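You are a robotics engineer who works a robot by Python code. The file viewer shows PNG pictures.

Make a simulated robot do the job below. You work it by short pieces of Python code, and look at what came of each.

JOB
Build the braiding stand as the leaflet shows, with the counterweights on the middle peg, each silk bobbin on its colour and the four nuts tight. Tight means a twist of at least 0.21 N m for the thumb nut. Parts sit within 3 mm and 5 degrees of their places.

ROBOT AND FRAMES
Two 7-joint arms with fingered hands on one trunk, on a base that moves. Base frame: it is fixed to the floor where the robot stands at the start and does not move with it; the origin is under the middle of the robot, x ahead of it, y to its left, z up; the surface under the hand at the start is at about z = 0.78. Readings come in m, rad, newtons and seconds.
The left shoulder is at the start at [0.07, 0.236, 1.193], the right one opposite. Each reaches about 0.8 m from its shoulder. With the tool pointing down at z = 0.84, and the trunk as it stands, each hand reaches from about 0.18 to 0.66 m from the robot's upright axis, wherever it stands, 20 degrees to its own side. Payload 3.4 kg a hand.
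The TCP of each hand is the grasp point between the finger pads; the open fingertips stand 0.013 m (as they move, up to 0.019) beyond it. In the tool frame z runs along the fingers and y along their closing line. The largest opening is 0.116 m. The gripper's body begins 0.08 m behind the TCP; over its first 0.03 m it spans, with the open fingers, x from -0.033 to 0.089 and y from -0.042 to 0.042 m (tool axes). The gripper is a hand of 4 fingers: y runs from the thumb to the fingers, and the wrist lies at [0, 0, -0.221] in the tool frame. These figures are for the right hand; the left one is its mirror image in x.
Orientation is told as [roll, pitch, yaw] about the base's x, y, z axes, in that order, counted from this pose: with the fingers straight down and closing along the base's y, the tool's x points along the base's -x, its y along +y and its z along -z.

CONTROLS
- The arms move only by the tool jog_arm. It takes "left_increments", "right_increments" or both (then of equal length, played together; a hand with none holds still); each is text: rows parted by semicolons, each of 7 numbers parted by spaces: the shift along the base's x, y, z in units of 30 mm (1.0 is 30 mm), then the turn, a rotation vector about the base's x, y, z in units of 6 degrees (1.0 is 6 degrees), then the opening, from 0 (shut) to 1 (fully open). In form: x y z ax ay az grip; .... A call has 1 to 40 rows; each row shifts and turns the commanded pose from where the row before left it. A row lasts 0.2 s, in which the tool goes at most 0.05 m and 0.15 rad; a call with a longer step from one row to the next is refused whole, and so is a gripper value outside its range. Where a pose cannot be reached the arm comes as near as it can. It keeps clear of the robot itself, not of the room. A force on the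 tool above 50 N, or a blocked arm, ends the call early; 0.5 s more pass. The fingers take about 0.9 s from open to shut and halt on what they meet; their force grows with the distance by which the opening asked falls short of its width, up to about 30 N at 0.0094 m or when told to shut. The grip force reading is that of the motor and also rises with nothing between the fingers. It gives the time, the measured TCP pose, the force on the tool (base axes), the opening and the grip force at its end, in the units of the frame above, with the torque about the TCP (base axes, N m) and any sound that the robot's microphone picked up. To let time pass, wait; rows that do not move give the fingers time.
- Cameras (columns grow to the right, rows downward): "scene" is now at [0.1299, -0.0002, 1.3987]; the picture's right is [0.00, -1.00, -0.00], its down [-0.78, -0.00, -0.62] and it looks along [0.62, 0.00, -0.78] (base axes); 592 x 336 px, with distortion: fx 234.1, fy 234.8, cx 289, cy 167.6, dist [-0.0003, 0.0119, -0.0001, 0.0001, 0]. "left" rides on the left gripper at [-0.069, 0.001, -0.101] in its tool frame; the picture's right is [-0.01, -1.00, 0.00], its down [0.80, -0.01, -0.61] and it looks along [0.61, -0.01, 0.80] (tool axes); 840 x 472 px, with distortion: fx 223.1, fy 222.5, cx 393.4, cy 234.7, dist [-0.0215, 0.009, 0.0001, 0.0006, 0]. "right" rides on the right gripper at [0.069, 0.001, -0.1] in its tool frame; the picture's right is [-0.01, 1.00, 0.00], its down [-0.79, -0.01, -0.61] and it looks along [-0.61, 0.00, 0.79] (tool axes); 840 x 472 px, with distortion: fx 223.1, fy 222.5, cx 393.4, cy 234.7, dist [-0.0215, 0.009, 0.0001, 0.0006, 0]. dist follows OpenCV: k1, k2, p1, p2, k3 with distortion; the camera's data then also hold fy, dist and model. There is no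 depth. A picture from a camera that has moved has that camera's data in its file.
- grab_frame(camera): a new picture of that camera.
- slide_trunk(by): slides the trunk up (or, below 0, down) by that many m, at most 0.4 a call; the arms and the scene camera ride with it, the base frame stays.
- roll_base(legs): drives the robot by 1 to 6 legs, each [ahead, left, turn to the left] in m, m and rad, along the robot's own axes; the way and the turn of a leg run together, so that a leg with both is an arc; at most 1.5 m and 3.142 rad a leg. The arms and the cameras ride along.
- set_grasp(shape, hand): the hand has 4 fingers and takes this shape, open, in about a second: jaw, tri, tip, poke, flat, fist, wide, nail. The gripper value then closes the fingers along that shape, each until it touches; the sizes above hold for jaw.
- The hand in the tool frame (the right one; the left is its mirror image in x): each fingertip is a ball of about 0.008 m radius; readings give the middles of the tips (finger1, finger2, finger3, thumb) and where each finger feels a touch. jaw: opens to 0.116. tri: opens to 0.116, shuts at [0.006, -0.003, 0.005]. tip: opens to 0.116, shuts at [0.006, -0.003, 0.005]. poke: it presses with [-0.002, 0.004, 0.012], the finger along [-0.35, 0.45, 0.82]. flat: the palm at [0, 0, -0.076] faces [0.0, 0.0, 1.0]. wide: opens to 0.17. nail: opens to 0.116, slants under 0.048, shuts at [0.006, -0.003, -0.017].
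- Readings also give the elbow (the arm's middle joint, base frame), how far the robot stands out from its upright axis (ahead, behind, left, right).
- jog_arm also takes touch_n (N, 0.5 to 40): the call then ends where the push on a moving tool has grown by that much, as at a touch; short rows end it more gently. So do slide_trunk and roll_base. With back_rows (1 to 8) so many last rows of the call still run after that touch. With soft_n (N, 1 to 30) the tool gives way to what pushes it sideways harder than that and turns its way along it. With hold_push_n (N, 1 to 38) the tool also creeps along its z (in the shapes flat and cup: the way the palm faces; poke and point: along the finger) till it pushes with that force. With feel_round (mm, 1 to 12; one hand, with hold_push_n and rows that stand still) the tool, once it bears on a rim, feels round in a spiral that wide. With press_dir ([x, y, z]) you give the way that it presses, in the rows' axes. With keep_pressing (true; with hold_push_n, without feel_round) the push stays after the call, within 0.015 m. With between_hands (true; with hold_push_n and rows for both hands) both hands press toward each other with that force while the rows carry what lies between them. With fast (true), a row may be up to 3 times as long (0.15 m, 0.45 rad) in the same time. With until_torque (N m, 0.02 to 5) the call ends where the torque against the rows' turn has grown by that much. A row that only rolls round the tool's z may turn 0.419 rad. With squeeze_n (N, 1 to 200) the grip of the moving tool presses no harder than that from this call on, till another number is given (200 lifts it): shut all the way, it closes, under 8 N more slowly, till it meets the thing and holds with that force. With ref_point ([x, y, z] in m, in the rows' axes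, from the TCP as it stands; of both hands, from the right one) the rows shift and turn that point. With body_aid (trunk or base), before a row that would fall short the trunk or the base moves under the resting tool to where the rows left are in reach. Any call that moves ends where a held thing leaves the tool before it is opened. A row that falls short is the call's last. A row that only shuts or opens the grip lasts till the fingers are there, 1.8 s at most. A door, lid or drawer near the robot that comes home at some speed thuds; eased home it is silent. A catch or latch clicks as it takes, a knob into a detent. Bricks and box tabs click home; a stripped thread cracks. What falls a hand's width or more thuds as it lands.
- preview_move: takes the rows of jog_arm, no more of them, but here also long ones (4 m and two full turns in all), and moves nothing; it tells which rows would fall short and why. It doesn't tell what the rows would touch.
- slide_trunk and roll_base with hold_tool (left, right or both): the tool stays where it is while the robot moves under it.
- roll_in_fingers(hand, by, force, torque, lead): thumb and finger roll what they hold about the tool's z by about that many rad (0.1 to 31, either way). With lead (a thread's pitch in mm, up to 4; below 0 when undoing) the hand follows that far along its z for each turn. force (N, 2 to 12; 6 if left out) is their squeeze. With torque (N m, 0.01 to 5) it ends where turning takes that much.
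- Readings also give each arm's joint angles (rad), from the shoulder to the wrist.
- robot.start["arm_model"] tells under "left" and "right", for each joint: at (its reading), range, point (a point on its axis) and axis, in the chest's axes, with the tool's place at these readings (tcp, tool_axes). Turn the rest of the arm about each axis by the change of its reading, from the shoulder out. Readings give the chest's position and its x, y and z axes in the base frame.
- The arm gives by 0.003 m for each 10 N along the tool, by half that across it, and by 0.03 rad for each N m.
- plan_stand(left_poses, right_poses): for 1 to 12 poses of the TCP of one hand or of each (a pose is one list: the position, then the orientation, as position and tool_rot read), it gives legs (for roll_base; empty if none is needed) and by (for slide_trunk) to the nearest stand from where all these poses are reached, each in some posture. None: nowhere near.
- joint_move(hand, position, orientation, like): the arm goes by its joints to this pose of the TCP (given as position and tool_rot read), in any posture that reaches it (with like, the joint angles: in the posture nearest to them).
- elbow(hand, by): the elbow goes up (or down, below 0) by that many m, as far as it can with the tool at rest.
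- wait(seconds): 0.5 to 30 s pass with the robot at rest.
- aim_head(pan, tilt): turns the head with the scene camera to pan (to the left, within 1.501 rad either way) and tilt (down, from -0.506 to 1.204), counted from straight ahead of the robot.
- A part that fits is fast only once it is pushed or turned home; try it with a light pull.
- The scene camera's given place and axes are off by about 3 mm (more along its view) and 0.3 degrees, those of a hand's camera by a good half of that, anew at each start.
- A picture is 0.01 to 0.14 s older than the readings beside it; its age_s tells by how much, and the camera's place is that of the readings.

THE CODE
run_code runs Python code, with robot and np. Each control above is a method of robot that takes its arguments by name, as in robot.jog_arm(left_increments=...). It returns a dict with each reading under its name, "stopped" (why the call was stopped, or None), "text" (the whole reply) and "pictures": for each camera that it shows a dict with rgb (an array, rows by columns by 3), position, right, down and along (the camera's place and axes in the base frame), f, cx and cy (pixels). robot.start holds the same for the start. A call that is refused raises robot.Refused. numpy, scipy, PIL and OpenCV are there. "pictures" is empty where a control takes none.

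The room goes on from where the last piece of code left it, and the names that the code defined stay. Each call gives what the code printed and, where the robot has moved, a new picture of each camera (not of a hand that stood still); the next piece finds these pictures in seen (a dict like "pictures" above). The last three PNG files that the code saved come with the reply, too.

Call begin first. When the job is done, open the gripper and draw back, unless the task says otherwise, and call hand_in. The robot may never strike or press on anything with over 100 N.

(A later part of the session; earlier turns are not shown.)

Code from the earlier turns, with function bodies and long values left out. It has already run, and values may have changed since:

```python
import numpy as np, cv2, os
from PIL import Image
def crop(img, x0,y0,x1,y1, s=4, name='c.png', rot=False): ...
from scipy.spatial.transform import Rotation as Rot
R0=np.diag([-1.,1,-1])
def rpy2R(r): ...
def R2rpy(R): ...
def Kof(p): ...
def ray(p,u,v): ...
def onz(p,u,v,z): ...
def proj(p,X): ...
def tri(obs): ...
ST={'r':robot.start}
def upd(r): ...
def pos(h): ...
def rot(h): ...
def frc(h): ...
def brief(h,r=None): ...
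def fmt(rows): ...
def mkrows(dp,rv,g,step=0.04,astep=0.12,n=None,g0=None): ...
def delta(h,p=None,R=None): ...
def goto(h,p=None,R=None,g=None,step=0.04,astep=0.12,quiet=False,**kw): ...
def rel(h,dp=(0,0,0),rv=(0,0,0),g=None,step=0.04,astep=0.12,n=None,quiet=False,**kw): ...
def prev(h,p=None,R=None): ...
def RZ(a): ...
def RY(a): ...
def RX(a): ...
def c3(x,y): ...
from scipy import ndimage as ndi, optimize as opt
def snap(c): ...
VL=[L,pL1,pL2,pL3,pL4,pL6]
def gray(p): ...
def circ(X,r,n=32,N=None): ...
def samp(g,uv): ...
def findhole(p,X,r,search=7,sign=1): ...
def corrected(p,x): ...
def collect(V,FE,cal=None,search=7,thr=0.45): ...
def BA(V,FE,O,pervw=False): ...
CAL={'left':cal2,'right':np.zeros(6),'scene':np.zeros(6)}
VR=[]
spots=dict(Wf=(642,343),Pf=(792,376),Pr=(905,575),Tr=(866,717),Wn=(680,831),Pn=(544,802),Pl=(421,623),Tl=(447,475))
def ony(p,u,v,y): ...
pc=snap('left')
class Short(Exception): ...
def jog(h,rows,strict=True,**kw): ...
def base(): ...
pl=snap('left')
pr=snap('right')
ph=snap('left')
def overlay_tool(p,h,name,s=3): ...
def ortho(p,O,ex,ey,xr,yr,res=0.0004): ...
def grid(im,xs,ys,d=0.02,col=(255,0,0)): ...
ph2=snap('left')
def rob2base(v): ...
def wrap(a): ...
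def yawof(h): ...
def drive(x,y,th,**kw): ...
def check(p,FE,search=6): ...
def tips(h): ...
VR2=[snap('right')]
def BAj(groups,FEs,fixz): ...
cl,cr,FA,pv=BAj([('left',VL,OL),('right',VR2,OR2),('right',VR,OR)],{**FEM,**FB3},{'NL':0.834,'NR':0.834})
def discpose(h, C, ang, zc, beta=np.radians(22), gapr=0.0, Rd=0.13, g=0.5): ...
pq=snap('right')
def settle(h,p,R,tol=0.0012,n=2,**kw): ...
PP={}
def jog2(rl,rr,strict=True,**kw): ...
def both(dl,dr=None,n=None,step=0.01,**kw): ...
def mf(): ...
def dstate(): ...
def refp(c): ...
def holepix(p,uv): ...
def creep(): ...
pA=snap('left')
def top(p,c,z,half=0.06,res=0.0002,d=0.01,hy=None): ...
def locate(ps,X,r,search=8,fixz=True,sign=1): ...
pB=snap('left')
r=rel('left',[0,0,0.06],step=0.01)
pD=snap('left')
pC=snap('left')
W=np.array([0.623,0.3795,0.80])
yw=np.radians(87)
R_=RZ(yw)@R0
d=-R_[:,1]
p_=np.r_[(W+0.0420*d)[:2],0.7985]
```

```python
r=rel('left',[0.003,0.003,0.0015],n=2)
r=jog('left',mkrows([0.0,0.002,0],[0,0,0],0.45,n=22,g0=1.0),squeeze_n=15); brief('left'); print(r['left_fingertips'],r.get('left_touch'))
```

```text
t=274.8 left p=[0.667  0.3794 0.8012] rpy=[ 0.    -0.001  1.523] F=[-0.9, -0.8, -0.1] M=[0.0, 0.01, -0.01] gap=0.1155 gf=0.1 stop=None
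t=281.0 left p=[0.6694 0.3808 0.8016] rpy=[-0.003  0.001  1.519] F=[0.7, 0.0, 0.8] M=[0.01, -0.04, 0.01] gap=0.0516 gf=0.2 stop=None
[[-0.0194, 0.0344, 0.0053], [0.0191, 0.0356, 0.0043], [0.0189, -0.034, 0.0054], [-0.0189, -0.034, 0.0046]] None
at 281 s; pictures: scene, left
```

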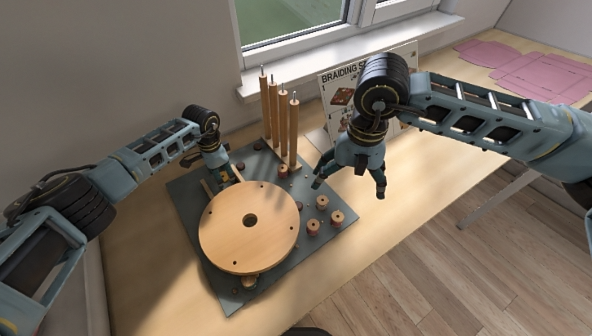

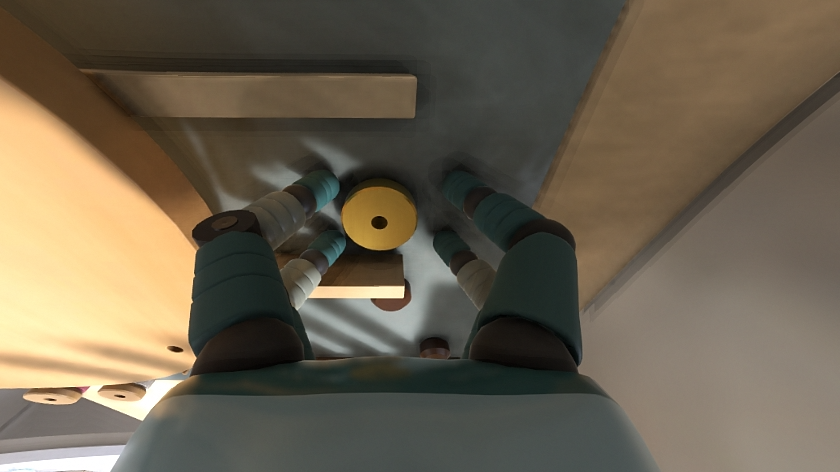

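```python
r=jog('left',mkrows([0.0,0.0,-0.0006],[0,0,0],0.24,n=8,g0=0.45),squeeze_n=15); brief('left'); print(r['left_fingertips'],r.get('left_touch'))
r=jog('left',[[0,0,0,0,0,0,0]]*3,squeeze_n=15); brief('left'); print(r['left_fingertips'],r.get('left_touch'))
r=rel('left',[0,0,0.015],step=0.003); print(r['left_fingertips'],r.get('left_touch'))
r=upd(robot.wait(seconds=1)); print(r['left_mean force'])
p=snap('left'); crop(p['rgb'],280,130,510,300,4,'a.png')
```

```text
t=284.5 left p=[0.6691 0.3809 0.8011] rpy=[-0.001  0.001  1.519] F=[-0.3, 0.4, 2.4] M=[0.01, 0.04, 0.02] gap=0.0275 gf=0.8 stop=None
[[-0.019, 0.0193, 0.0045], [0.0189, 0.0198, 0.0037], [0.0191, -0.0202, 0.0044], [-0.0187, -0.02, 0.0043]] [[-0.0164, 0.0154, 0.0064], [0.0156, 0.0155, 0.0054], [0.0163, -0.0159, 0.0051], [-0.0138, -0.0161, 0.004]]
t=285.5 left p=[0.6699 0.382  0.8009] rpy=[-0.001  0.003  1.519] F=[-0.5, 0.0, 1.1] M=[-0.05, 0.03, -0.02] gap=0.0263 gf=14.6 stop=None
[[-0.0186, 0.0171, 0.0027], [0.0187, 0.0182, 0.0037], [0.0188, -0.0198, 0.0041], [-0.0188, -0.0172, 0.0028]] [[-0.0151, 0.0139, 0.0032], [0.015, 0.0149, 0.0052], [0.016, -0.0155, 0.0043], [-0.0147, -0.0139, 0.0032]]
t=286.9 left p=[0.6692 0.3819 0.8149] rpy=[-0.001  0.001  1.519] F=[1.0, -0.1, -2.3] M=[0.02, 0.01, -0.02] gap=0.0262 gf=15.4 stop=None
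[[-0.0186, 0.0171, 0.0027], [0.0187, 0.0182, 0.0037], [0.0188, -0.0198, 0.0041], [-0.0188, -0.0172, 0.0028]] [[-0.0148, 0.0137, 0.0029], [0.015, 0.0147, 0.0035], [0.0161, -0.0152, 0.0043], [-0.0147, -0.014, 0.0026]]
[0.0, -0.07, -1.32]
at 288 s; pictures: scene, left, a.png
```

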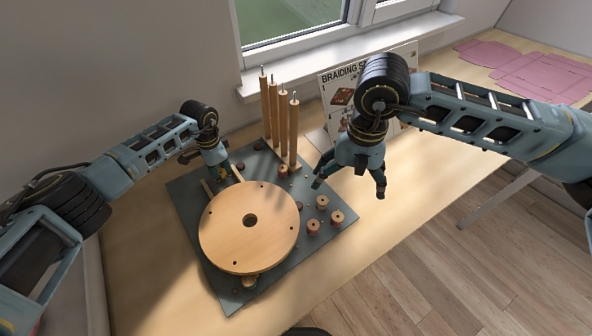

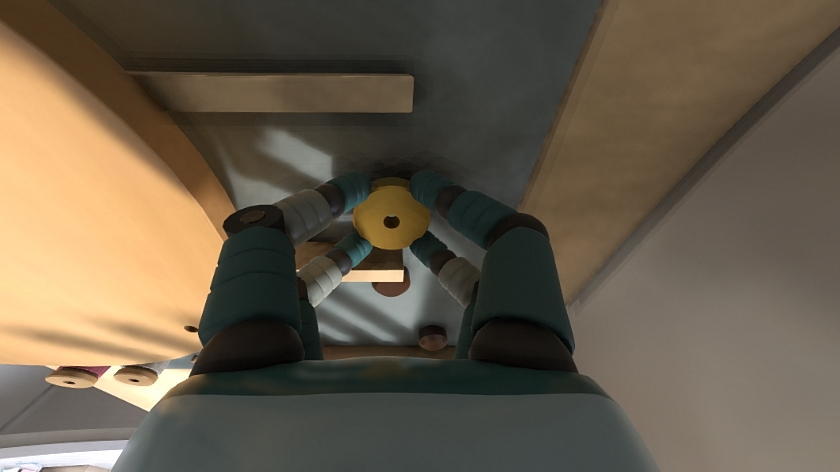

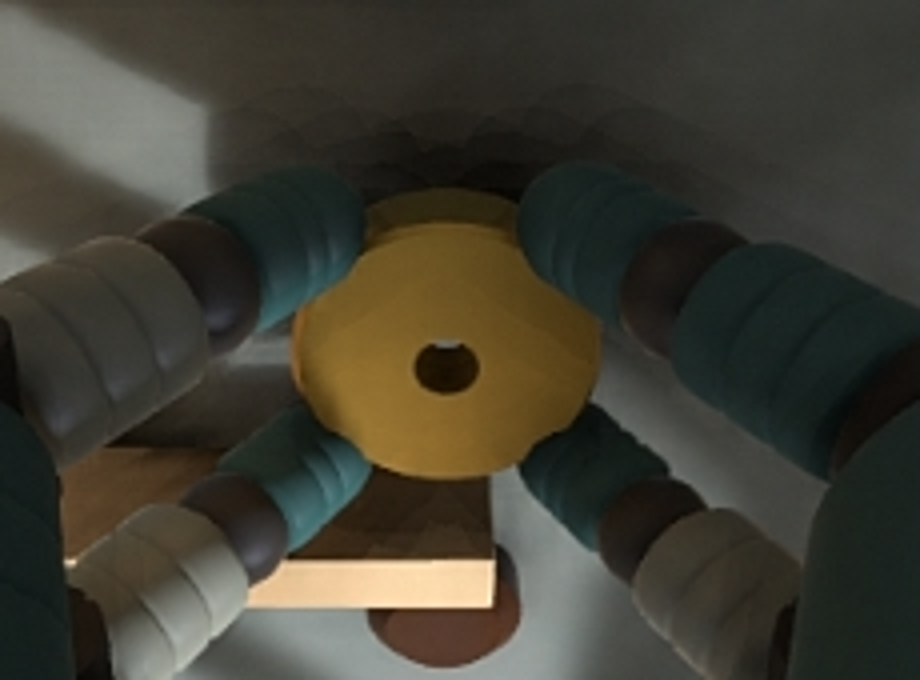

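```python
def held(h,ztop,r=0.004,guess=(0,0),p=None,search=8,sign=1):
    p=p or snap(h); q=corrected(p,CAL[h]); R=p['R']; 
    X=p['tcp']+R@np.array([guess[0],guess[1],ztop]); f=findhole(q,X,r,search,sign)
    o,d=ray(q,*f[0]); ot=R.T@(o-p['tcp']);dt=R.T@d; t=ot+dt*(ztop-ot[2])/dt[2]
    print('held hole (tool)',t,'score',round(f[1],2),'r',round(f[2]*r,4),'px',f[0]); return t
held('left',0.001)
rel('left',[0,0,0.14],step=0.02)
def travel(h,yaw=None,z=0.98):
    s=1 if h=='left' else -1
    goto(h,rob2base([0.33,0.16 if h=='left' else -0.28,z]),None if yaw is None else RZ(base()[2]+yaw)@R0,step=0.03,quiet=True)
travel('right'); travel('left')
drive(-0.04,0.50,-0.68); drive(-0.04,-0.30,-0.68); drive(-0.01,-0.32,-0.68)
held('left',0.001)
```

```text
held hole (tool) [ 0.0008 -0.0005  0.001 ] score 0.94 r 0.0041 px [391.2236 221.9354]
t=290.0 left p=[0.6673 0.3825 0.9565] rpy=[-0.001  0.001  1.519] F=[-0.6, -0.1, -1.5] M=[-0.02, 0.01, -0.04] gap=0.0251 gf=14.9 stop=None
base [-0.0393  0.5041 -0.678 ] stop None t 297.6
base [-0.0389 -0.3159 -0.683 ] stop None t 302.9
base [-0.0089 -0.3183 -0.67  ] stop None t 304.7
held hole (tool) [0.0021 0.0008 0.001 ] score 0.79 r 0.0041 px [391.1787 221.975 ]
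at 305 s; pictures: scene, right, left
```

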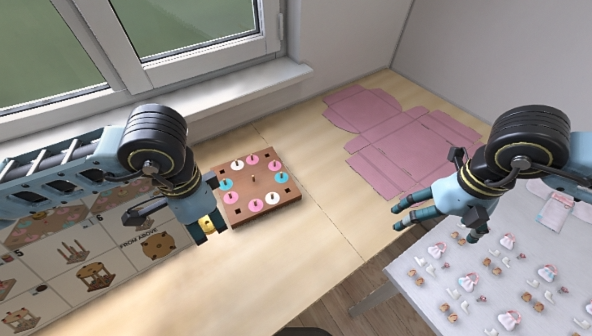

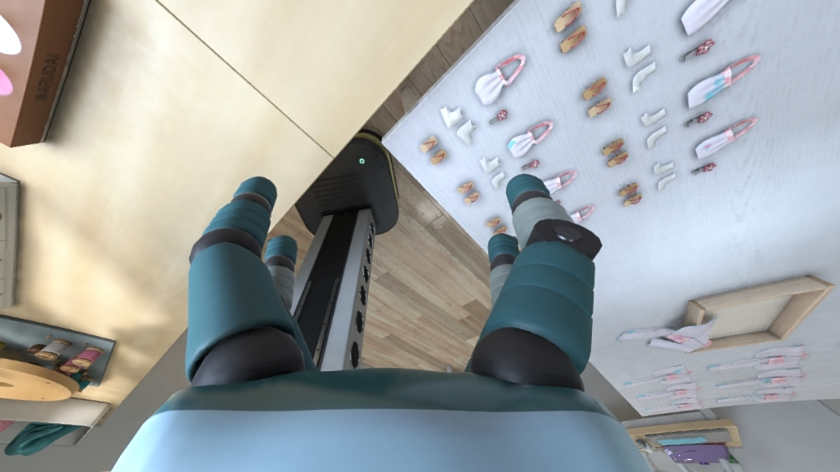

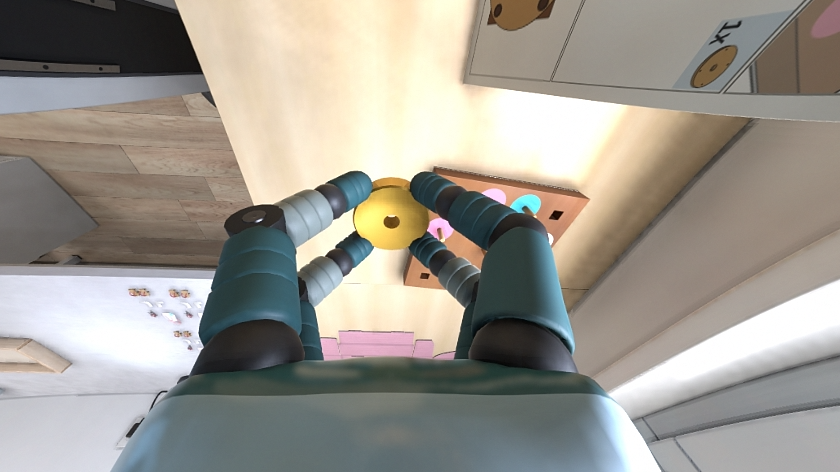

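```python
CT={}
for h,V in(('left',[p for p in VL+[pA,pB,pC,pD,ph,ph2,pc,pl] if 'tcp' in p]),('right',[p for p in VR+VR2+[pr,pq] if 'tcp' in p])):
    T=np.array([p['R'].T@(p['position']-p['tcp']) for p in V]); A=Rot.from_matrix([p['R'].T@np.stack([p['right'],p['down'],p['along']],1) for p in V])
    print(h,T.mean(0),T.std(0),(A*A.mean().inv()).as_rotvec().std(0),len(V))
    Am=A.mean().as_matrix(); q=dict(V[0]); q.update(position=T.mean(0),right=Am[:,0],down=Am[:,1],along=Am[:,2]); q.pop('g',None)
    CT[h]=corrected(q,CAL[h])
def held(h,ztop,r=0.004,guess=(0,0),p=None,search=8,sign=1):
    p=p or snap(h); q=dict(CT[h]); q['rgb']=p['rgb']
    f=findhole(q,np.array([guess[0],guess[1],ztop]),r,search,sign); t=onz(q,*f[0],ztop)
    print('held hole (tool)',t,'score',round(f[1],2),'r',round(f[2]*r,4),'px',f[0]); return t
hw=held('left',0.001)
BC=np.mean([FA[k][0] for k in spots],0); print(BC)
q6=corrected(VR[-1],cr);q1r=corrected(VR[1],cr)
def ra(x,y): return (639-(x+.5)/3+.5,369-(y+.5)/3+.5)
for nm,a,b in [('mid',(669,599),(824,291)),('Wf',(648,309),(793,72)),('Pr',(941,574),(1069,271)),('Pl',(403,625),(570,316)),('Wn',(689,855),(858,550))]:
    print(nm,tri([(q6,*c3(*a)),(q1r,*ra(*b))]))
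ang=np.mean([np.arctan2(*((FA['Wf'][0]+FA['Pf'][0]-FA['Wn'][0]-FA['Pn'][0])[[1,0]])),np.arctan2(*((FA['Pl'][0]+FA['Tl'][0]-FA['Pr'][0]-FA['Tr'][0])[[1,0]]))-np.pi/2]); print(ang)
BY=ang
for k in spots: print(k,RZ(-BY)@(FA[k][0]-BC))
Image.fromarray(top(VR[-1],BC,0.81,0.13,0.00025,0.02)).save('a.png')
```

```text
left [-0.0681  0.0014 -0.1002] [0.0005 0.0006 0.001 ] [0.0019 0.0016 0.0016] 14
right [ 0.0688  0.0006 -0.0995] [0.0008 0.0009 0.0007] [0.0012 0.0019 0.0013] 16
held hole (tool) [ 0.0012 -0.0003  0.001 ] score 0.8 r 0.0041 px [391.1085 222.0308]
[ 0.4826 -0.5802  0.8098]
mid (array([ 0.4829, -0.5791,  0.8385]), [0.0008, 0.0008])
Wf (array([ 0.5677, -0.5719,  0.8367]), [0.0003, 0.0003])
Pr (array([ 0.49  , -0.663 ,  0.8374]), [0.0005, 0.0005])
Pl (array([ 0.4757, -0.4953,  0.8363]), [0.0003, 0.0003])
Wn (array([ 0.3987, -0.587 ,  0.8355]), [0.0007, 0.0007])
-0.21726415263850246
Wf [ 0.0817  0.0258 -0.0003]
Pf [ 0.0815 -0.0259  0.0001]
Pr [ 0.0257 -0.0814  0.0001]
Tr [-0.0259 -0.0814  0.0002]
Wn [-0.0814 -0.0259  0.    ]
Pn [-0.0815  0.0257  0.    ]
Pl [-0.0259  0.0816 -0.0002]
Tl [0.0257 0.0814 0.    ]
at 305 s; pictures: a.png
```

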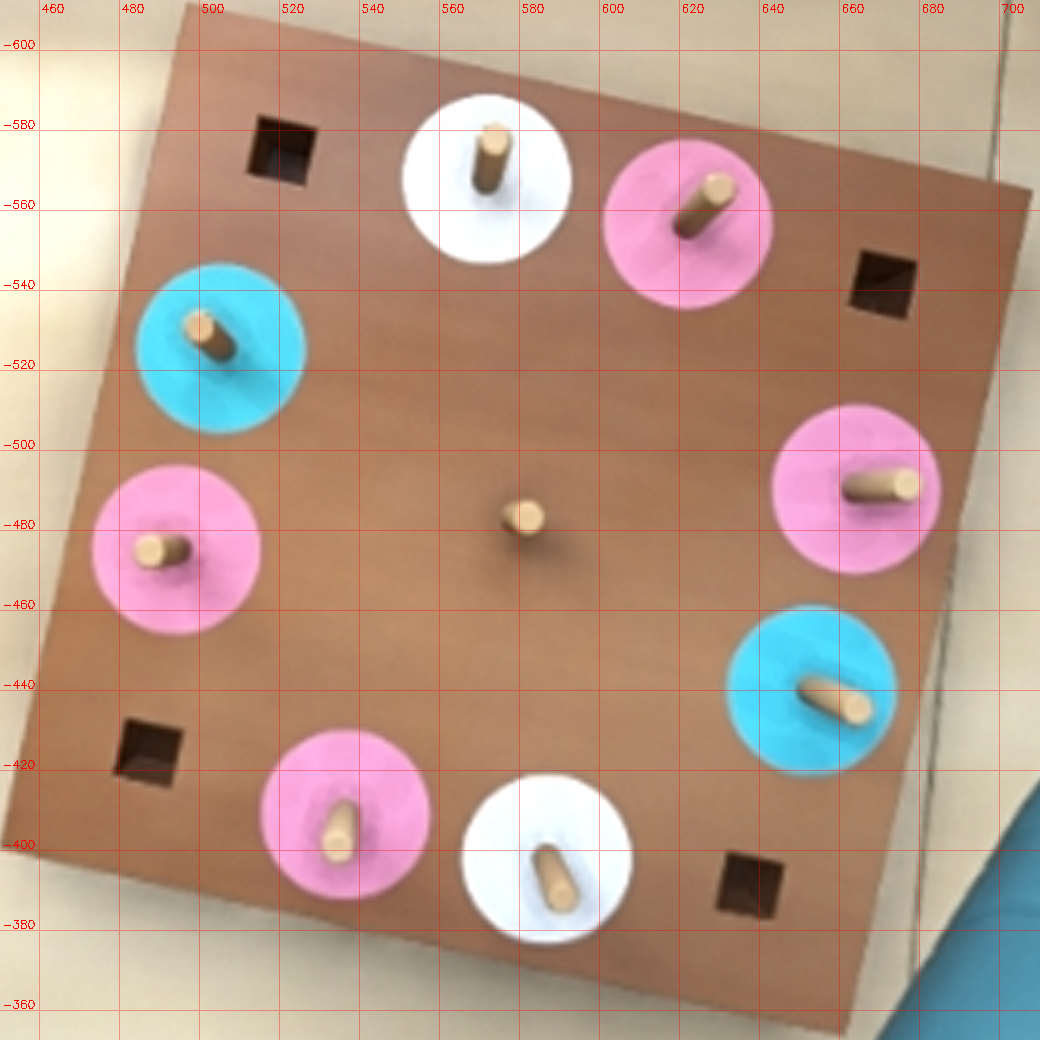

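```python
BL={'Wf':(1,1,0),'Pf':(1,-1,0),'Pr':(1,-1,1),'Tr':(-1,-1,1),'Wn':(-1,-1,0),'Pn':(-1,1,0),'Pl':(-1,1,1),'Tl':(1,1,1)}
def bpt(x,y,z=0): return BC+RZ(BY)@np.array([x,y,z])
def spotxy(k):
    a,b,s=BL[k]; return (a*0.0815,b*0.0258) if s==0 else (a*0.0258,b*0.0815)
def spotsFE(ks=None): return {k:(bpt(*spotxy(k)),0.0205) for k in (ks or BL)}
def blue(p):
    q=dict(p); q['g']=-np.log(ndi.gaussian_filter(p['rgb'][...,2].astype(float),0.5)+12); return q
def see_tcp(h,FEb=None,FEg=None,p=None,thr=0.62,verbose=True):
    p=p or snap(h); q=corrected(p,CAL[h]); q.pop('g',None); obs=[]
    for FE_,qq in((FEb,blue(q)),(FEg,dict(q))):
        for k,(X,r) in (FE_ or {}).items():
            f=findhole(qq,X,r,4)
            if f and f[1]>thr and 0.85<f[2]<1.15: obs.append((k,X,f[0],f[1]))
    if not obs: print('no features'); return pos(h),rot(h)
    Xs=np.array([o[1] for o in obs]);U=np.array([o[2] for o in obs])
    def res(x): return np.r_[((proj(corrected(q,x),Xs)-U)/0.2).ravel(),x[:3]/0.001,x[3:]/0.002]
    s=opt.least_squares(res,np.zeros(6),loss='soft_l1',x_scale=0.001); q2=corrected(q,s.x)
    A=np.stack([q2['right'],q2['down'],q2['along']],1); At=np.stack([CT[h]['right'],CT[h]['down'],CT[h]['along']],1)
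    R=A@At.T; t=q2['position']-R@CT[h]['position']
    if verbose: print('  seen',[o[0] for o in obs],'rms',np.round(np.sqrt((res(s.x)[:2*len(obs)]**2).mean())*0.2,2),'tcp seen-read mm',np.round((t-pos(h))*1000,1))
    return t,R
def lineup(h,target,hole,FEb=None,FEg=None,tol=0.0004,n=4):
    for i in range(n):
        t,R=see_tcp(h,FEb,FEg); e=np.array(target)-(t+R@hole); print('  err mm',np.round(e*1000,2))
        if np.linalg.norm(e[:2])<tol or i==n-1: break
        rel(h,[e[0],e[1],0],quiet=True); upd(robot.wait(seconds=0.5))
    return e
Rw=RZ(1.35)@R0
hb=np.array([hw[0],hw[1],0.013])
goto('left',[0.42,-0.54,0.95],Rw,step=0.03)
goto('left',BC+[0,0,0.028+0.025]-Rw@hb,Rw,step=0.02)
goto('left',BC+[0,0,0.028+0.006]-Rw@hb,Rw,step=0.005)
lineup('left',BC+[0,0,0.034],hb,spotsFE())
```

```text
t=306.7 left p=[ 0.4177 -0.54    0.9514] rpy=[ 0.006 -0.004  1.35 ] F=[-0.2, 0.3, -1.8] M=[0.01, -0.02, 0.01] gap=0.0248 gf=15.0 stop=None
t=308.6 left p=[ 0.4832 -0.5789  0.8752] rpy=[-0.01   0.002  1.352] F=[1.2, -0.1, -1.8] M=[-0.05, 0.02, 0.01] gap=0.0248 gf=14.9 stop=None
t=311.1 left p=[ 0.4838 -0.5782  0.8566] rpy=[0.004 0.004 1.342] F=[-0.2, -0.2, -1.4] M=[0.0, 0.01, -0.02] gap=0.0248 gf=15.1 stop=None
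  seen ['Wf', 'Pn'] rms 0.01 tcp seen-read mm [ 0.1 -0.5  0.4]
  err mm [-1.3  -0.13 -0.24]
  seen ['Wf', 'Pn'] rms 0.02 tcp seen-read mm [0.7 0.7 0.6]
  err mm [ 0.41  0.74 -1.15]
  seen ['Wf', 'Pn'] rms 0.02 tcp seen-read mm [ 0.1 -1.5  0.3]
  err mm [-0.49 -0.22 -1.18]
  seen ['Wf', 'Pn'] rms 0.02 tcp seen-read mm [-0.3  0.3  0.8]
  err mm [ 0.76 -0.13 -1.03]
at 315 s; pictures: scene, left
```

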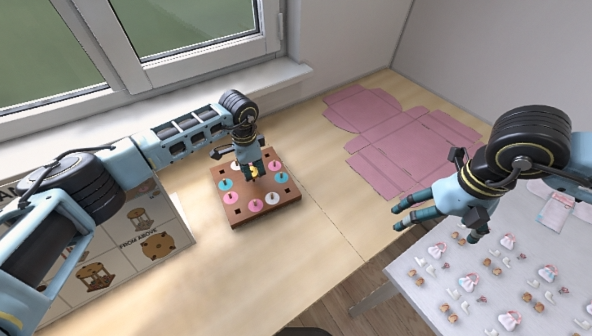

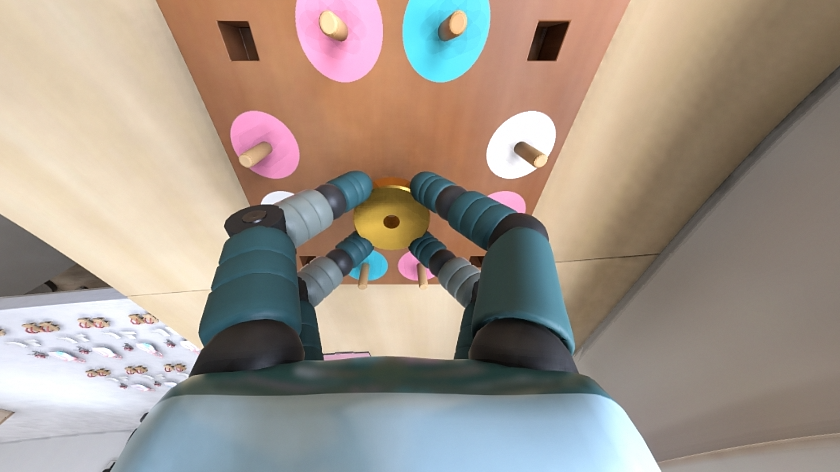

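```python
r=rel('left',[0.0004,0,-0.030],step=0.0015,touch_n=3)
p=snap('left'); crop(p['rgb'],280,130,510,300,4,'a.png')
```

```text
t=320.2 left p=[ 0.4826 -0.5793  0.8284] rpy=[0.004 0.004 1.342] F=[-0.3, -1.6, -0.2] M=[0.03, -0.03, 0.01] gap=0.0247 gf=15.6 stop=None
at 320 s; pictures: scene, left, a.png
```

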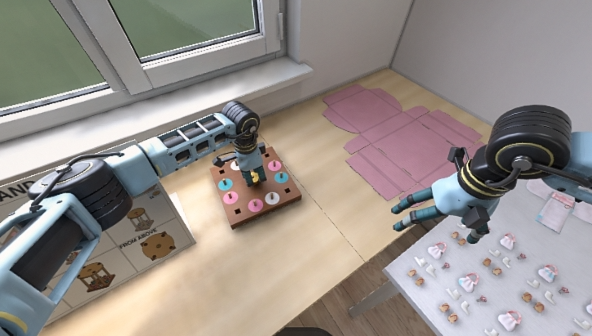

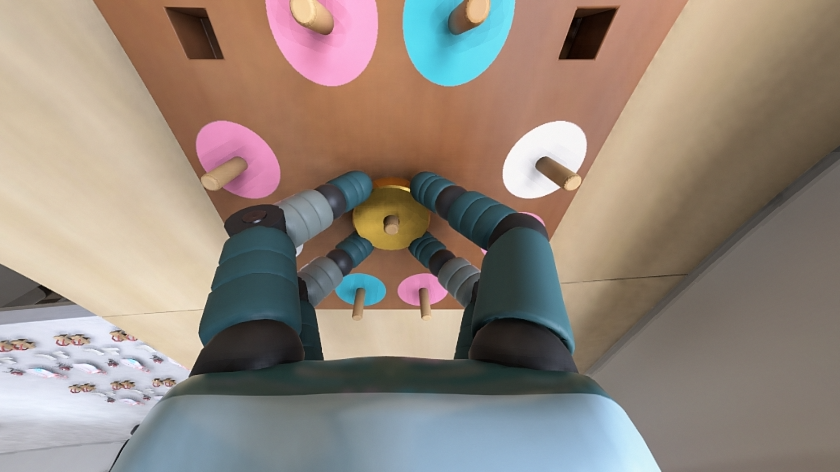

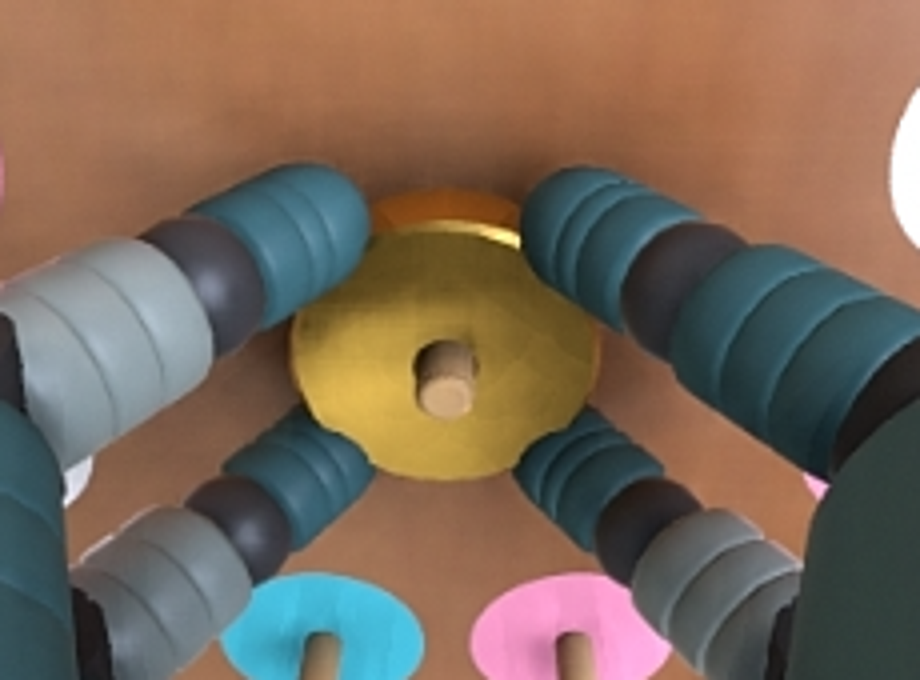

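```python
r=rel('left',[0,0,-0.010],step=0.001,touch_n=5); print(r.get('left_touch'))
print([l for l in r['text'].split('\n') if 'sound' in l or 'click' in l])
r=jog('left',mkrows([0,0,0],[0,0,0],0.45,n=3,g0=0.25)); brief('left')
rel('left',[0,0,0.06],step=0.015,g=0.7)
p=snap('left'); crop(p['rgb'],280,90,510,260,4,'a.png')
print(locate([p],BC+[0,0,0.012],0.021,sign=-1,search=5))
```

```text
t=323.0 left p=[ 0.483  -0.5775  0.8211] rpy=[0.003 0.002 1.342] F=[-0.4, -1.0, -1.1] M=[0.0, -0.05, -0.01] gap=0.0246 gf=15.2 stop=stopped in row 10 (left hand): the force on the tool changed by as much as was asked; the commanded pose now lies on the row's line, as far along as the tool got
[[-0.0159, 0.0138, 0.0043], [0.014, 0.0139, 0.0035], [0.0151, -0.014, 0.0029], [-0.0145, -0.0134, 0.0033]]
[]
t=325.1 left p=[ 0.4826 -0.5786  0.8201] rpy=[0.004 0.004 1.342] F=[-1.8, -2.2, -0.6] M=[-0.01, 0.03, 0.01] gap=0.0363 gf=0.1 stop=None
t=326.6 left p=[ 0.4845 -0.5775  0.8805] rpy=[0.003 0.004 1.342] F=[-0.3, 0.4, 0.0] M=[-0.01, -0.03, 0.0] gap=0.0809 gf=0.2 stop=None
   obs [ 0.4839 -0.5794  0.8218] 0.68 0.0199
[ 0.4839 -0.5794  0.8218]
at 327 s; pictures: scene, left, a.png
```

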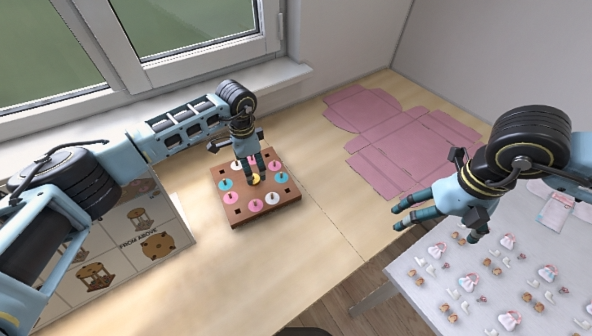

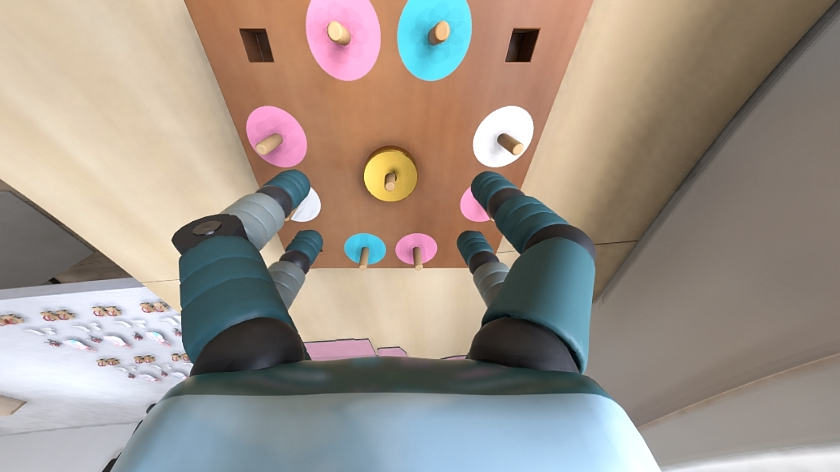

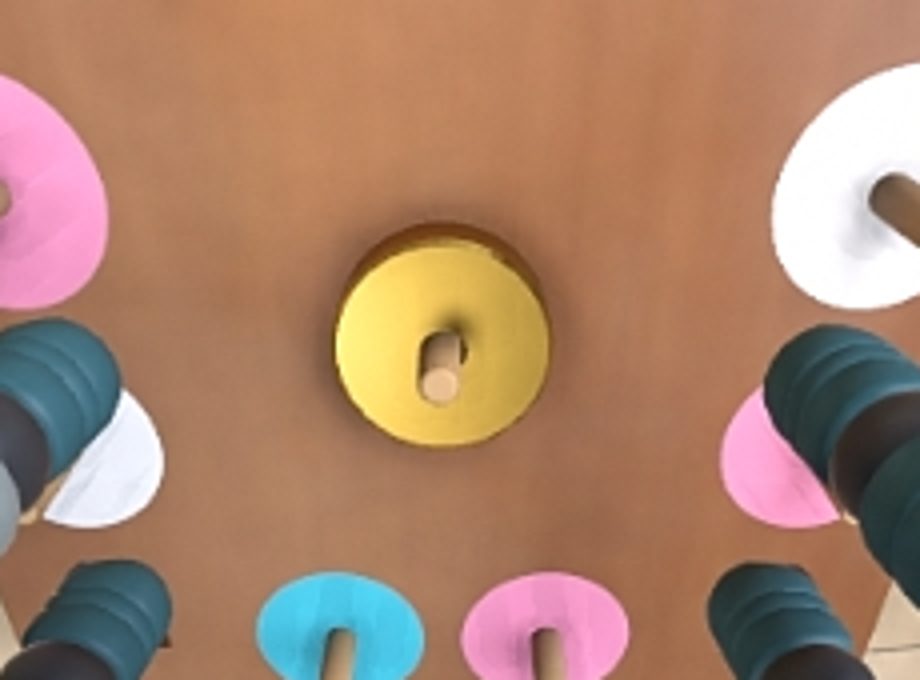

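```python
def to_mat(x=0.08,y=0.57,th=-0.66):
    b=base(); drive(-0.04,b[1]+0.03,th); drive(-0.04,y,th); drive(x,y,th)
def to_board(x=-0.01,y=-0.32,th=-0.68):
    b=base(); drive(-0.04,b[1]-0.03,th); drive(-0.04,y+0.02,th); drive(x,y,th)
goto('left',[0.45,-0.55,0.95],step=0.03)
travel('left',yaw=0.0); travel('right')
to_mat()
goto('left',[0.47,0.42,0.96],RZ(-0.66)@RY(-0.4)@R0,g=1.0); upd(robot.wait(seconds=0.5)); v1=snap('left')
goto('left',[0.47,0.42,0.96],RZ(0.9)@R0); upd(robot.wait(seconds=0.5)); v2=snap('left')
goto('left',[0.52,0.46,0.96],RZ(-0.9)@R0); upd(robot.wait(seconds=0.5)); v3=snap('left')
Image.fromarray(top(v1,[0.462,0.40],0.839,0.15,0.0003,0.02)).save('a.png')
```

```text
t=327.8 left p=[ 0.4482 -0.5492  0.9483] rpy=[0.001 0.005 1.344] F=[0.3, -0.2, 0.1] M=[-0.03, -0.01, 0.0] gap=0.0809 gf=0.0 stop=None
base [-0.0445 -0.2892 -0.666 ] stop None t 334.1
base [-0.0468  0.5759 -0.65  ] stop None t 338.9
base [ 0.0765  0.5731 -0.658 ] stop None t 341.1
t=342.7 left p=[0.4702 0.4191 0.9602] rpy=[ 0.001 -0.403 -0.662] F=[-0.1, -0.3, 0.1] M=[-0.05, 0.0, 0.01] gap=0.115 gf=0.1 stop=None
t=346.7 left p=[0.4687 0.4195 0.9601] rpy=[-0.002  0.003  0.901] F=[1.4, -0.6, 0.5] M=[-0.03, 0.0, 0.0] gap=0.115 gf=0.0 stop=None
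t=350.9 left p=[0.5222 0.4598 0.9601] rpy=[-0.003  0.    -0.895] F=[-0.6, 0.1, 0.2] M=[-0.02, -0.01, -0.03] gap=0.115 gf=0.0 stop=None
at 351 s; pictures: scene, right, left, a.png
```

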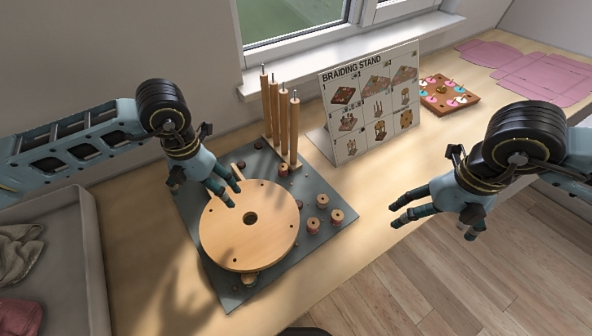

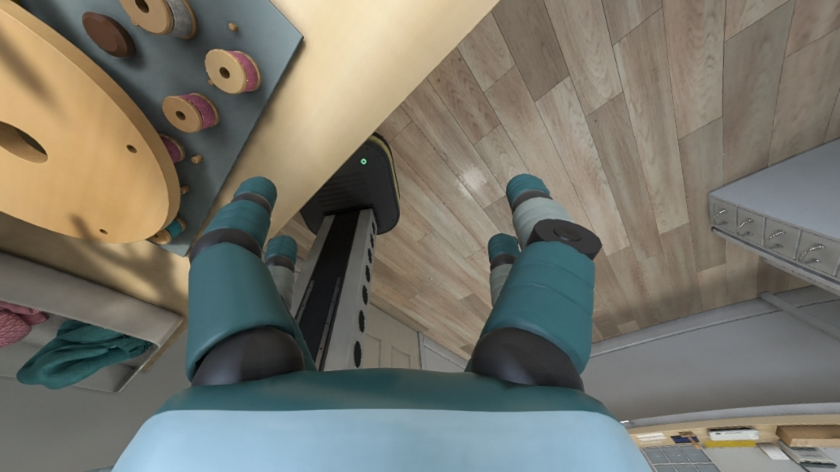

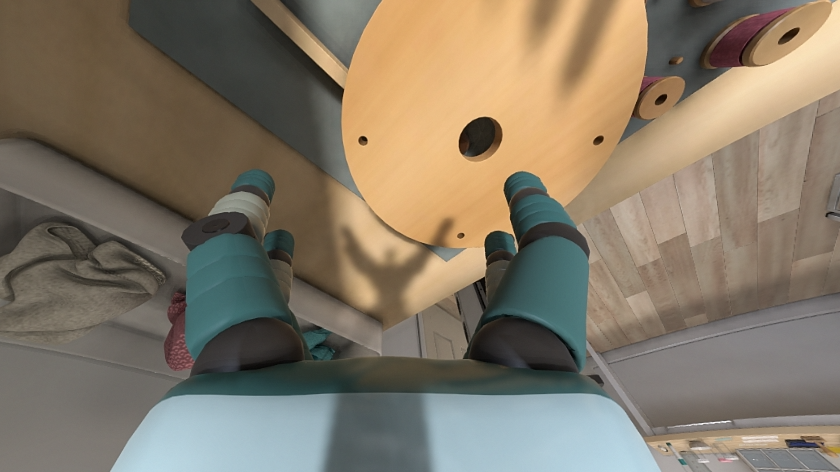

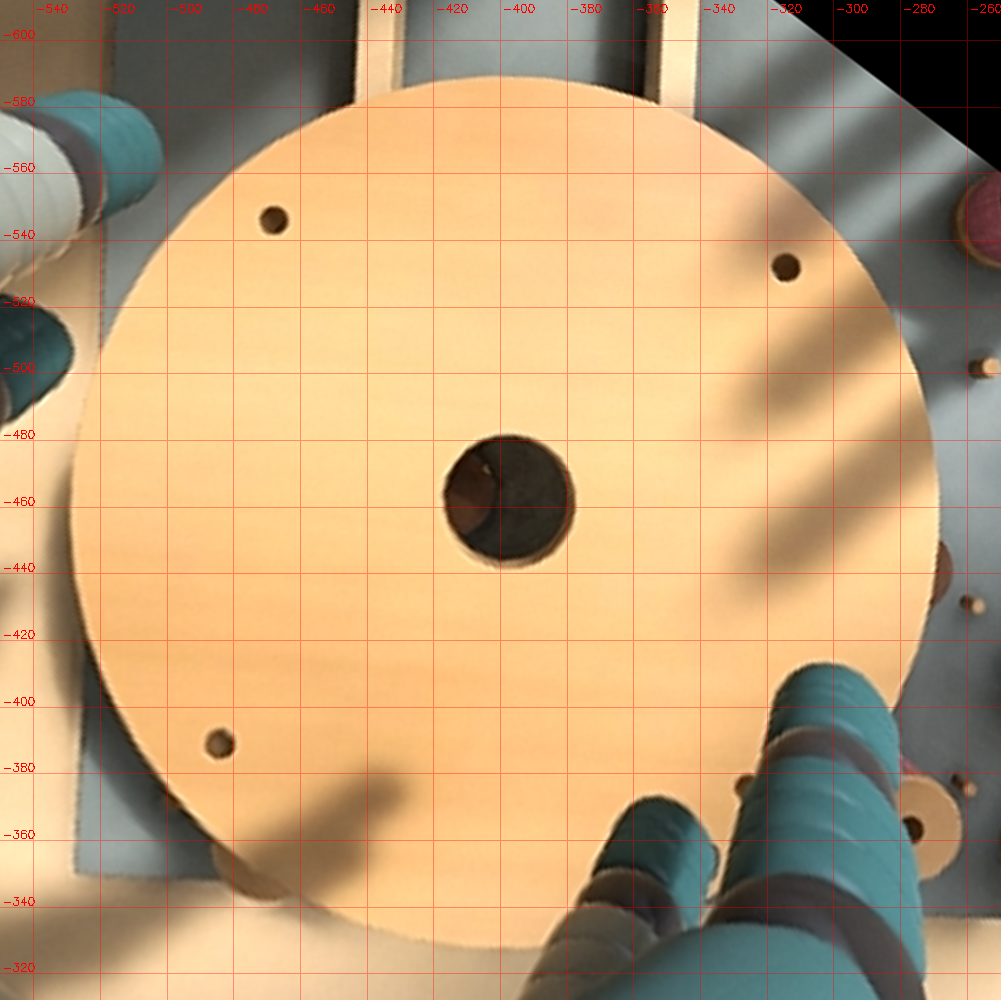

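```python
def dholes(x): 
    R=Rot.from_rotvec([x[3],x[4],0]).as_matrix()@RZ(x[5])
    return np.array([x[:3]+R@np.array([a,b,0])*0.11/np.sqrt(2) for a,b in((1,1),(-1,1),(-1,-1),(1,-1))]),R
def discfit(views,x0,search=7,thr=0.6,prior=(0.02,0.02,0.01,0.1,0.1,0.2)):
    x=np.array(x0,float)
    for it in range(2):
        H,R=dholes(x); obs=[]
        for p in views:
            q=corrected(p,CAL[p['cam']]) if 'raw' not in p else p
            for j in range(4):
                f=findhole(q,H[j],0.004,search if it==0 else 3)
                if f and f[1]>thr and 0.75<f[2]<1.3: obs.append((q,j,f[0]))
        def res(y):
            H,_=dholes(y); return np.r_[np.concatenate([(proj(q,H[j])[0]-uv)/0.5 for q,j,uv in obs]),(y-x0)/np.array(prior)]
        s=opt.least_squares(res,x,loss='soft_l1',x_scale=0.001); x=s.x
    print('disc',x,'n',len(obs),[j for _,j,_ in obs],'rms px',np.sqrt((res(x)[:2*len(obs)]**2).mean())*0.5)
    return x
xd=discfit([v1,v2,v3],[0.461,0.398,0.839,0,0.05,-0.09])
print(dholes(xd)[0])
def rimz(xd,ang): 
    _,R=dholes(xd); n=R[:,2]; u=np.array([np.cos(ang),np.sin(ang)])*0.13
    return xd[2]-(n[:2]@u)/n[2]
angL=np.radians(38)
for h,a_ in(('left',angL),('right',angL+np.pi)):
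    p_,R_=discpose(h,xd,a_,rimz(xd,a_)-0.0105,gapr=0.008); print(h,rimz(xd,a_),p_)
```

```text
disc [ 0.4623  0.3993  0.8395  0.0111  0.0555 -0.0878] n 10 [0, 1, 3, 0, 1, 2, 3, 0, 1, 2] rms px 0.9228743694431361
[[0.5465 0.47   0.8356]
 [0.3918 0.4836 0.8443]
 [0.3781 0.3287 0.8434]
 [0.5329 0.3151 0.8346]]
left 0.8346829670733038 [0.5508 0.4685 0.8427]
right 0.8442840154995968 [0.3739 0.3302 0.8523]
at 351 s; pictures: none, as the robot has not moved
```

```python
uL=np.array([np.cos(angL),np.sin(angL),0])
for h,a_ in(('left',angL),('right',angL+np.pi)):
    p_,R_=discpose(h,xd,a_,rimz(xd,a_)-0.0105,gapr=0.008); PP[h]=(p_,R_)
    goto(h,p_+[0,0,0.10],R_,g=0.5,quiet=True)
    goto(h,p_+[0,0,0.025],R_,step=0.02,quiet=True); settle(h,p_+[0,0,0.025],R_)
for h in PP:
    goto(h,*PP[h],step=0.004,touch_n=4); settle(h,*PP[h])
    t=tips(h); print(t[:2], np.linalg.norm(t[:2,:2]-xd[:2],axis=1))
both(-uL*0.008,uL*0.008,step=0.002)
def squeeze_to(F,tol=2.0,u=None):
    for i in range(12):
        t=tips('left')[:2].mean(0)-tips('right')[:2].mean(0); t[2]=0; uu=t/np.linalg.norm(t)
        fl,fr=mf(); f=(fl@uu-fr@uu)/2; print('  squeeze',round(f,1),'Fz',round(fl[2],1),round(fr[2],1))
        if abs(f-F)<tol: break
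        d=np.clip((F-f)*0.0003,-0.0015,0.002); both(-uu*d,uu*d,n=2); upd(robot.wait(seconds=0.5))
    return f
squeeze_to(22); c=dstate()
```

```text
t=355.5 left p=[0.5515 0.468  0.8683] rpy=[-0.39   0.002 -0.909] F=[1.0, 0.3, -0.3] M=[0.0, 0.02, 0.01] gap=0.0567 gf=0.0 stop=None
t=360.7 right p=[0.3718 0.3309 0.8775] rpy=[-0.383  0.003  2.235] F=[0.2, 0.5, 0.8] M=[0.01, 0.01, -0.01] gap=0.0582 gf=0.0 stop=None
t=362.9 left p=[0.5497 0.4682 0.8433] rpy=[-0.383 -0.003 -0.908] F=[0.2, -0.7, 1.2] M=[0.02, 0.01, 0.0] gap=0.0567 gf=0.0 stop=None
t=363.1 left p=[0.5497 0.4682 0.8431] rpy=[-0.383 -0.003 -0.908] F=[1.0, -0.4, -0.2] M=[0.0, 0.01, 0.0] gap=0.0567 gf=0.1 stop=None
[[0.5873 0.473  0.8253]
 [0.5631 0.5033 0.8255]] [0.145  0.1448]
t=365.0 right p=[0.3741 0.33   0.8521] rpy=[-0.381  0.001  2.234] F=[-0.4, -1.2, -0.1] M=[-0.01, -0.02, 0.0] gap=0.0582 gf=0.1 stop=None
t=365.0 right p=[0.3741 0.33   0.8521] rpy=[-0.381  0.001  2.234] F=[-0.4, -1.2, -0.1] M=[-0.01, -0.02, 0.0] gap=0.0582 gf=0.1 stop=None
[[0.3604 0.2945 0.8338]
 [0.3376 0.3251 0.8338]] [0.1462 0.1452]
  squeeze 0.1 Fz 0.0 -0.3
  squeeze 1.3 Fz 0.6 0.0
  squeeze 4.8 Fz -0.1 -0.0
  squeeze 9.0 Fz -1.3 1.4
  squeeze 13.7 Fz -0.7 0.8
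  squeeze 18.2 Fz -1.6 0.3
  squeeze 22.2 Fz -1.7 0.5
c [0.4618 0.3997 0.8297] len 0.267 ang 38.55 z [0.8248 0.8241] [0.8347 0.8352] FL [17.34 13.78 -2.31] FR [-18.38 -13.96   0.57] sum [-1.04 -0.18 -1.74]
  touch [[-0.0173, 0.0333, 0.0063], [0.0184, 0.0328, 0.006], None, None] [[0.0182, 0.0324, 0.0073], [-0.0179, 0.0325, 0.007], None, None]
at 380 s; pictures: scene, right, left
```

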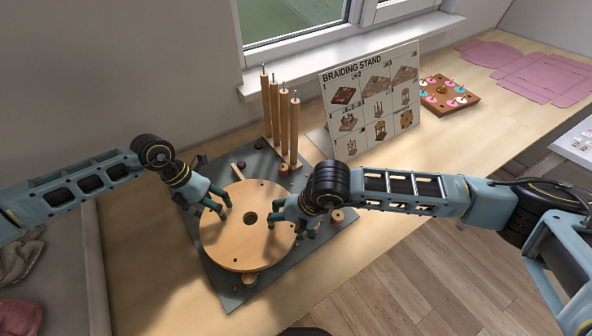

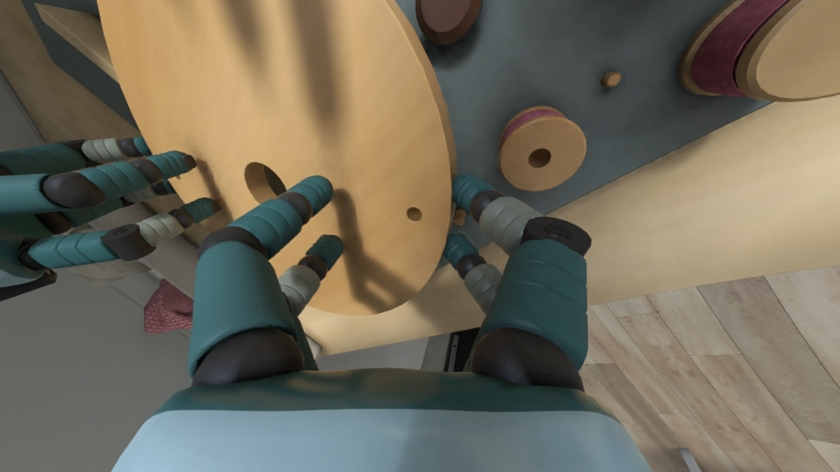

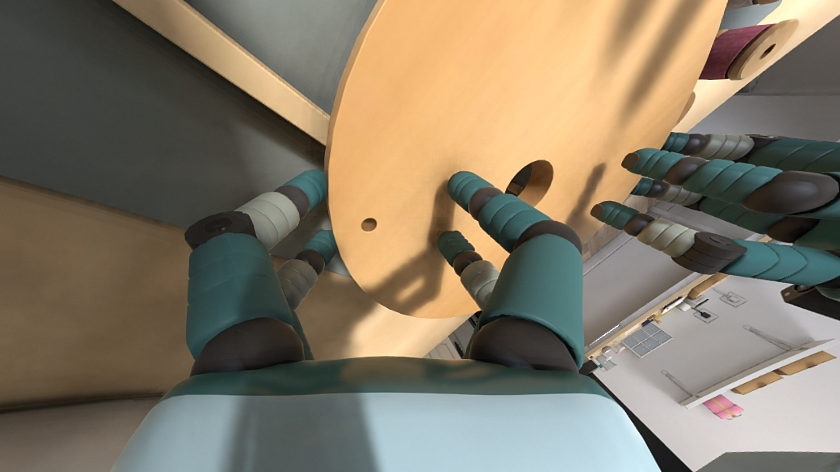

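```python
both([0,0,0.021],[0,0,0.011],step=0.003); c=dstate()
tgt=np.array([0.618,0.408])
for i in range(6):
    d=np.r_[tgt-c[:2],0]; L_=np.linalg.norm(d)
    if L_<0.004: break
    both(d*min(1,0.033/L_),step=0.004); c=dstate()
    t=tips('left')[:2].mean(0)-tips('right')[:2].mean(0); uu=t/np.linalg.norm(t)
    f=(np.array(ST['r']['left_mean force'])-np.array(ST['r']['right_mean force']))@uu/2
    if f<8: raise Short('lost')
    if not 18<f<28: squeeze_to(22)
```

```text
c [0.4623 0.3985 0.8438] len 0.2653 ang 38.09 z [0.8447 0.8445] [0.843  0.8431] FL [20.44 15.54 -2.94] FR [-20.64 -15.42  -2.91] sum [-0.2   0.12 -5.85]
  touch [[-0.0176, 0.0324, 0.0073], [0.0185, 0.0324, 0.0067], None, None] [[0.0179, 0.0331, 0.0058], [-0.0177, 0.0329, 0.0065], None, None]
c [0.4964 0.4011 0.8442] len 0.2681 ang 37.89 z [0.8453 0.8451] [0.8433 0.843 ] FL [20.27 15.75 -2.97] FR [-20.1  -15.38  -3.15] sum [ 0.17  0.37 -6.12]
  touch [[-0.0176, 0.0314, 0.0065], [0.0178, 0.031, 0.0066], None, None] [[0.0181, 0.0314, 0.0061], [-0.0179, 0.0329, 0.006], None, None]
c [0.5307 0.4037 0.8441] len 0.2684 ang 38.79 z [0.8441 0.845 ] [0.8429 0.8446] FL [19.9  15.28 -2.72] FR [-19.4  -15.39  -2.66] sum [ 0.5  -0.11 -5.38]
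  touch [[-0.0176, 0.0321, 0.0065], [0.0182, 0.0315, 0.0061], None, None] [[0.018, 0.0319, 0.0062], [-0.018, 0.0313, 0.0051], None, None]
c [0.5639 0.4046 0.8441] len 0.2677 ang 38.32 z [0.8452 0.8452] [0.843  0.8429] FL [19.4  15.17 -2.55] FR [-19.76 -15.2   -2.98] sum [-0.36 -0.03 -5.53]
  touch [[-0.0176, 0.0322, 0.0072], [0.0181, 0.0326, 0.007], None, None] [[0.0179, 0.0319, 0.0064], [-0.0178, 0.0316, 0.0058], None, None]
c [0.5968 0.4068 0.8448] len 0.2684 ang 38.48 z [0.8451 0.8452] [0.8444 0.8445] FL [19.48 15.19 -3.19] FR [-19.65 -15.58  -2.88] sum [-0.17 -0.39 -6.07]
  touch [[-0.0187, 0.0325, 0.0065], [0.0178, 0.0314, 0.007], None, None] [[0.0182, 0.0315, 0.0056], [-0.0173, 0.0327, 0.0065], None, None]
c [0.6179 0.408  0.8448] len 0.2688 ang 39.12 z [0.8468 0.8475] [0.8424 0.8427] FL [20.21 15.45 -2.68] FR [-19.95 -15.24  -3.33] sum [ 0.26  0.21 -6.01]
  touch [[-0.0182, 0.0334, 0.0064], [0.0173, 0.0318, 0.0061], None, None] [[0.0182, 0.0315, 0.0061], [-0.0179, 0.0319, 0.0059], None, None]
at 396 s; pictures: scene, right, left
```

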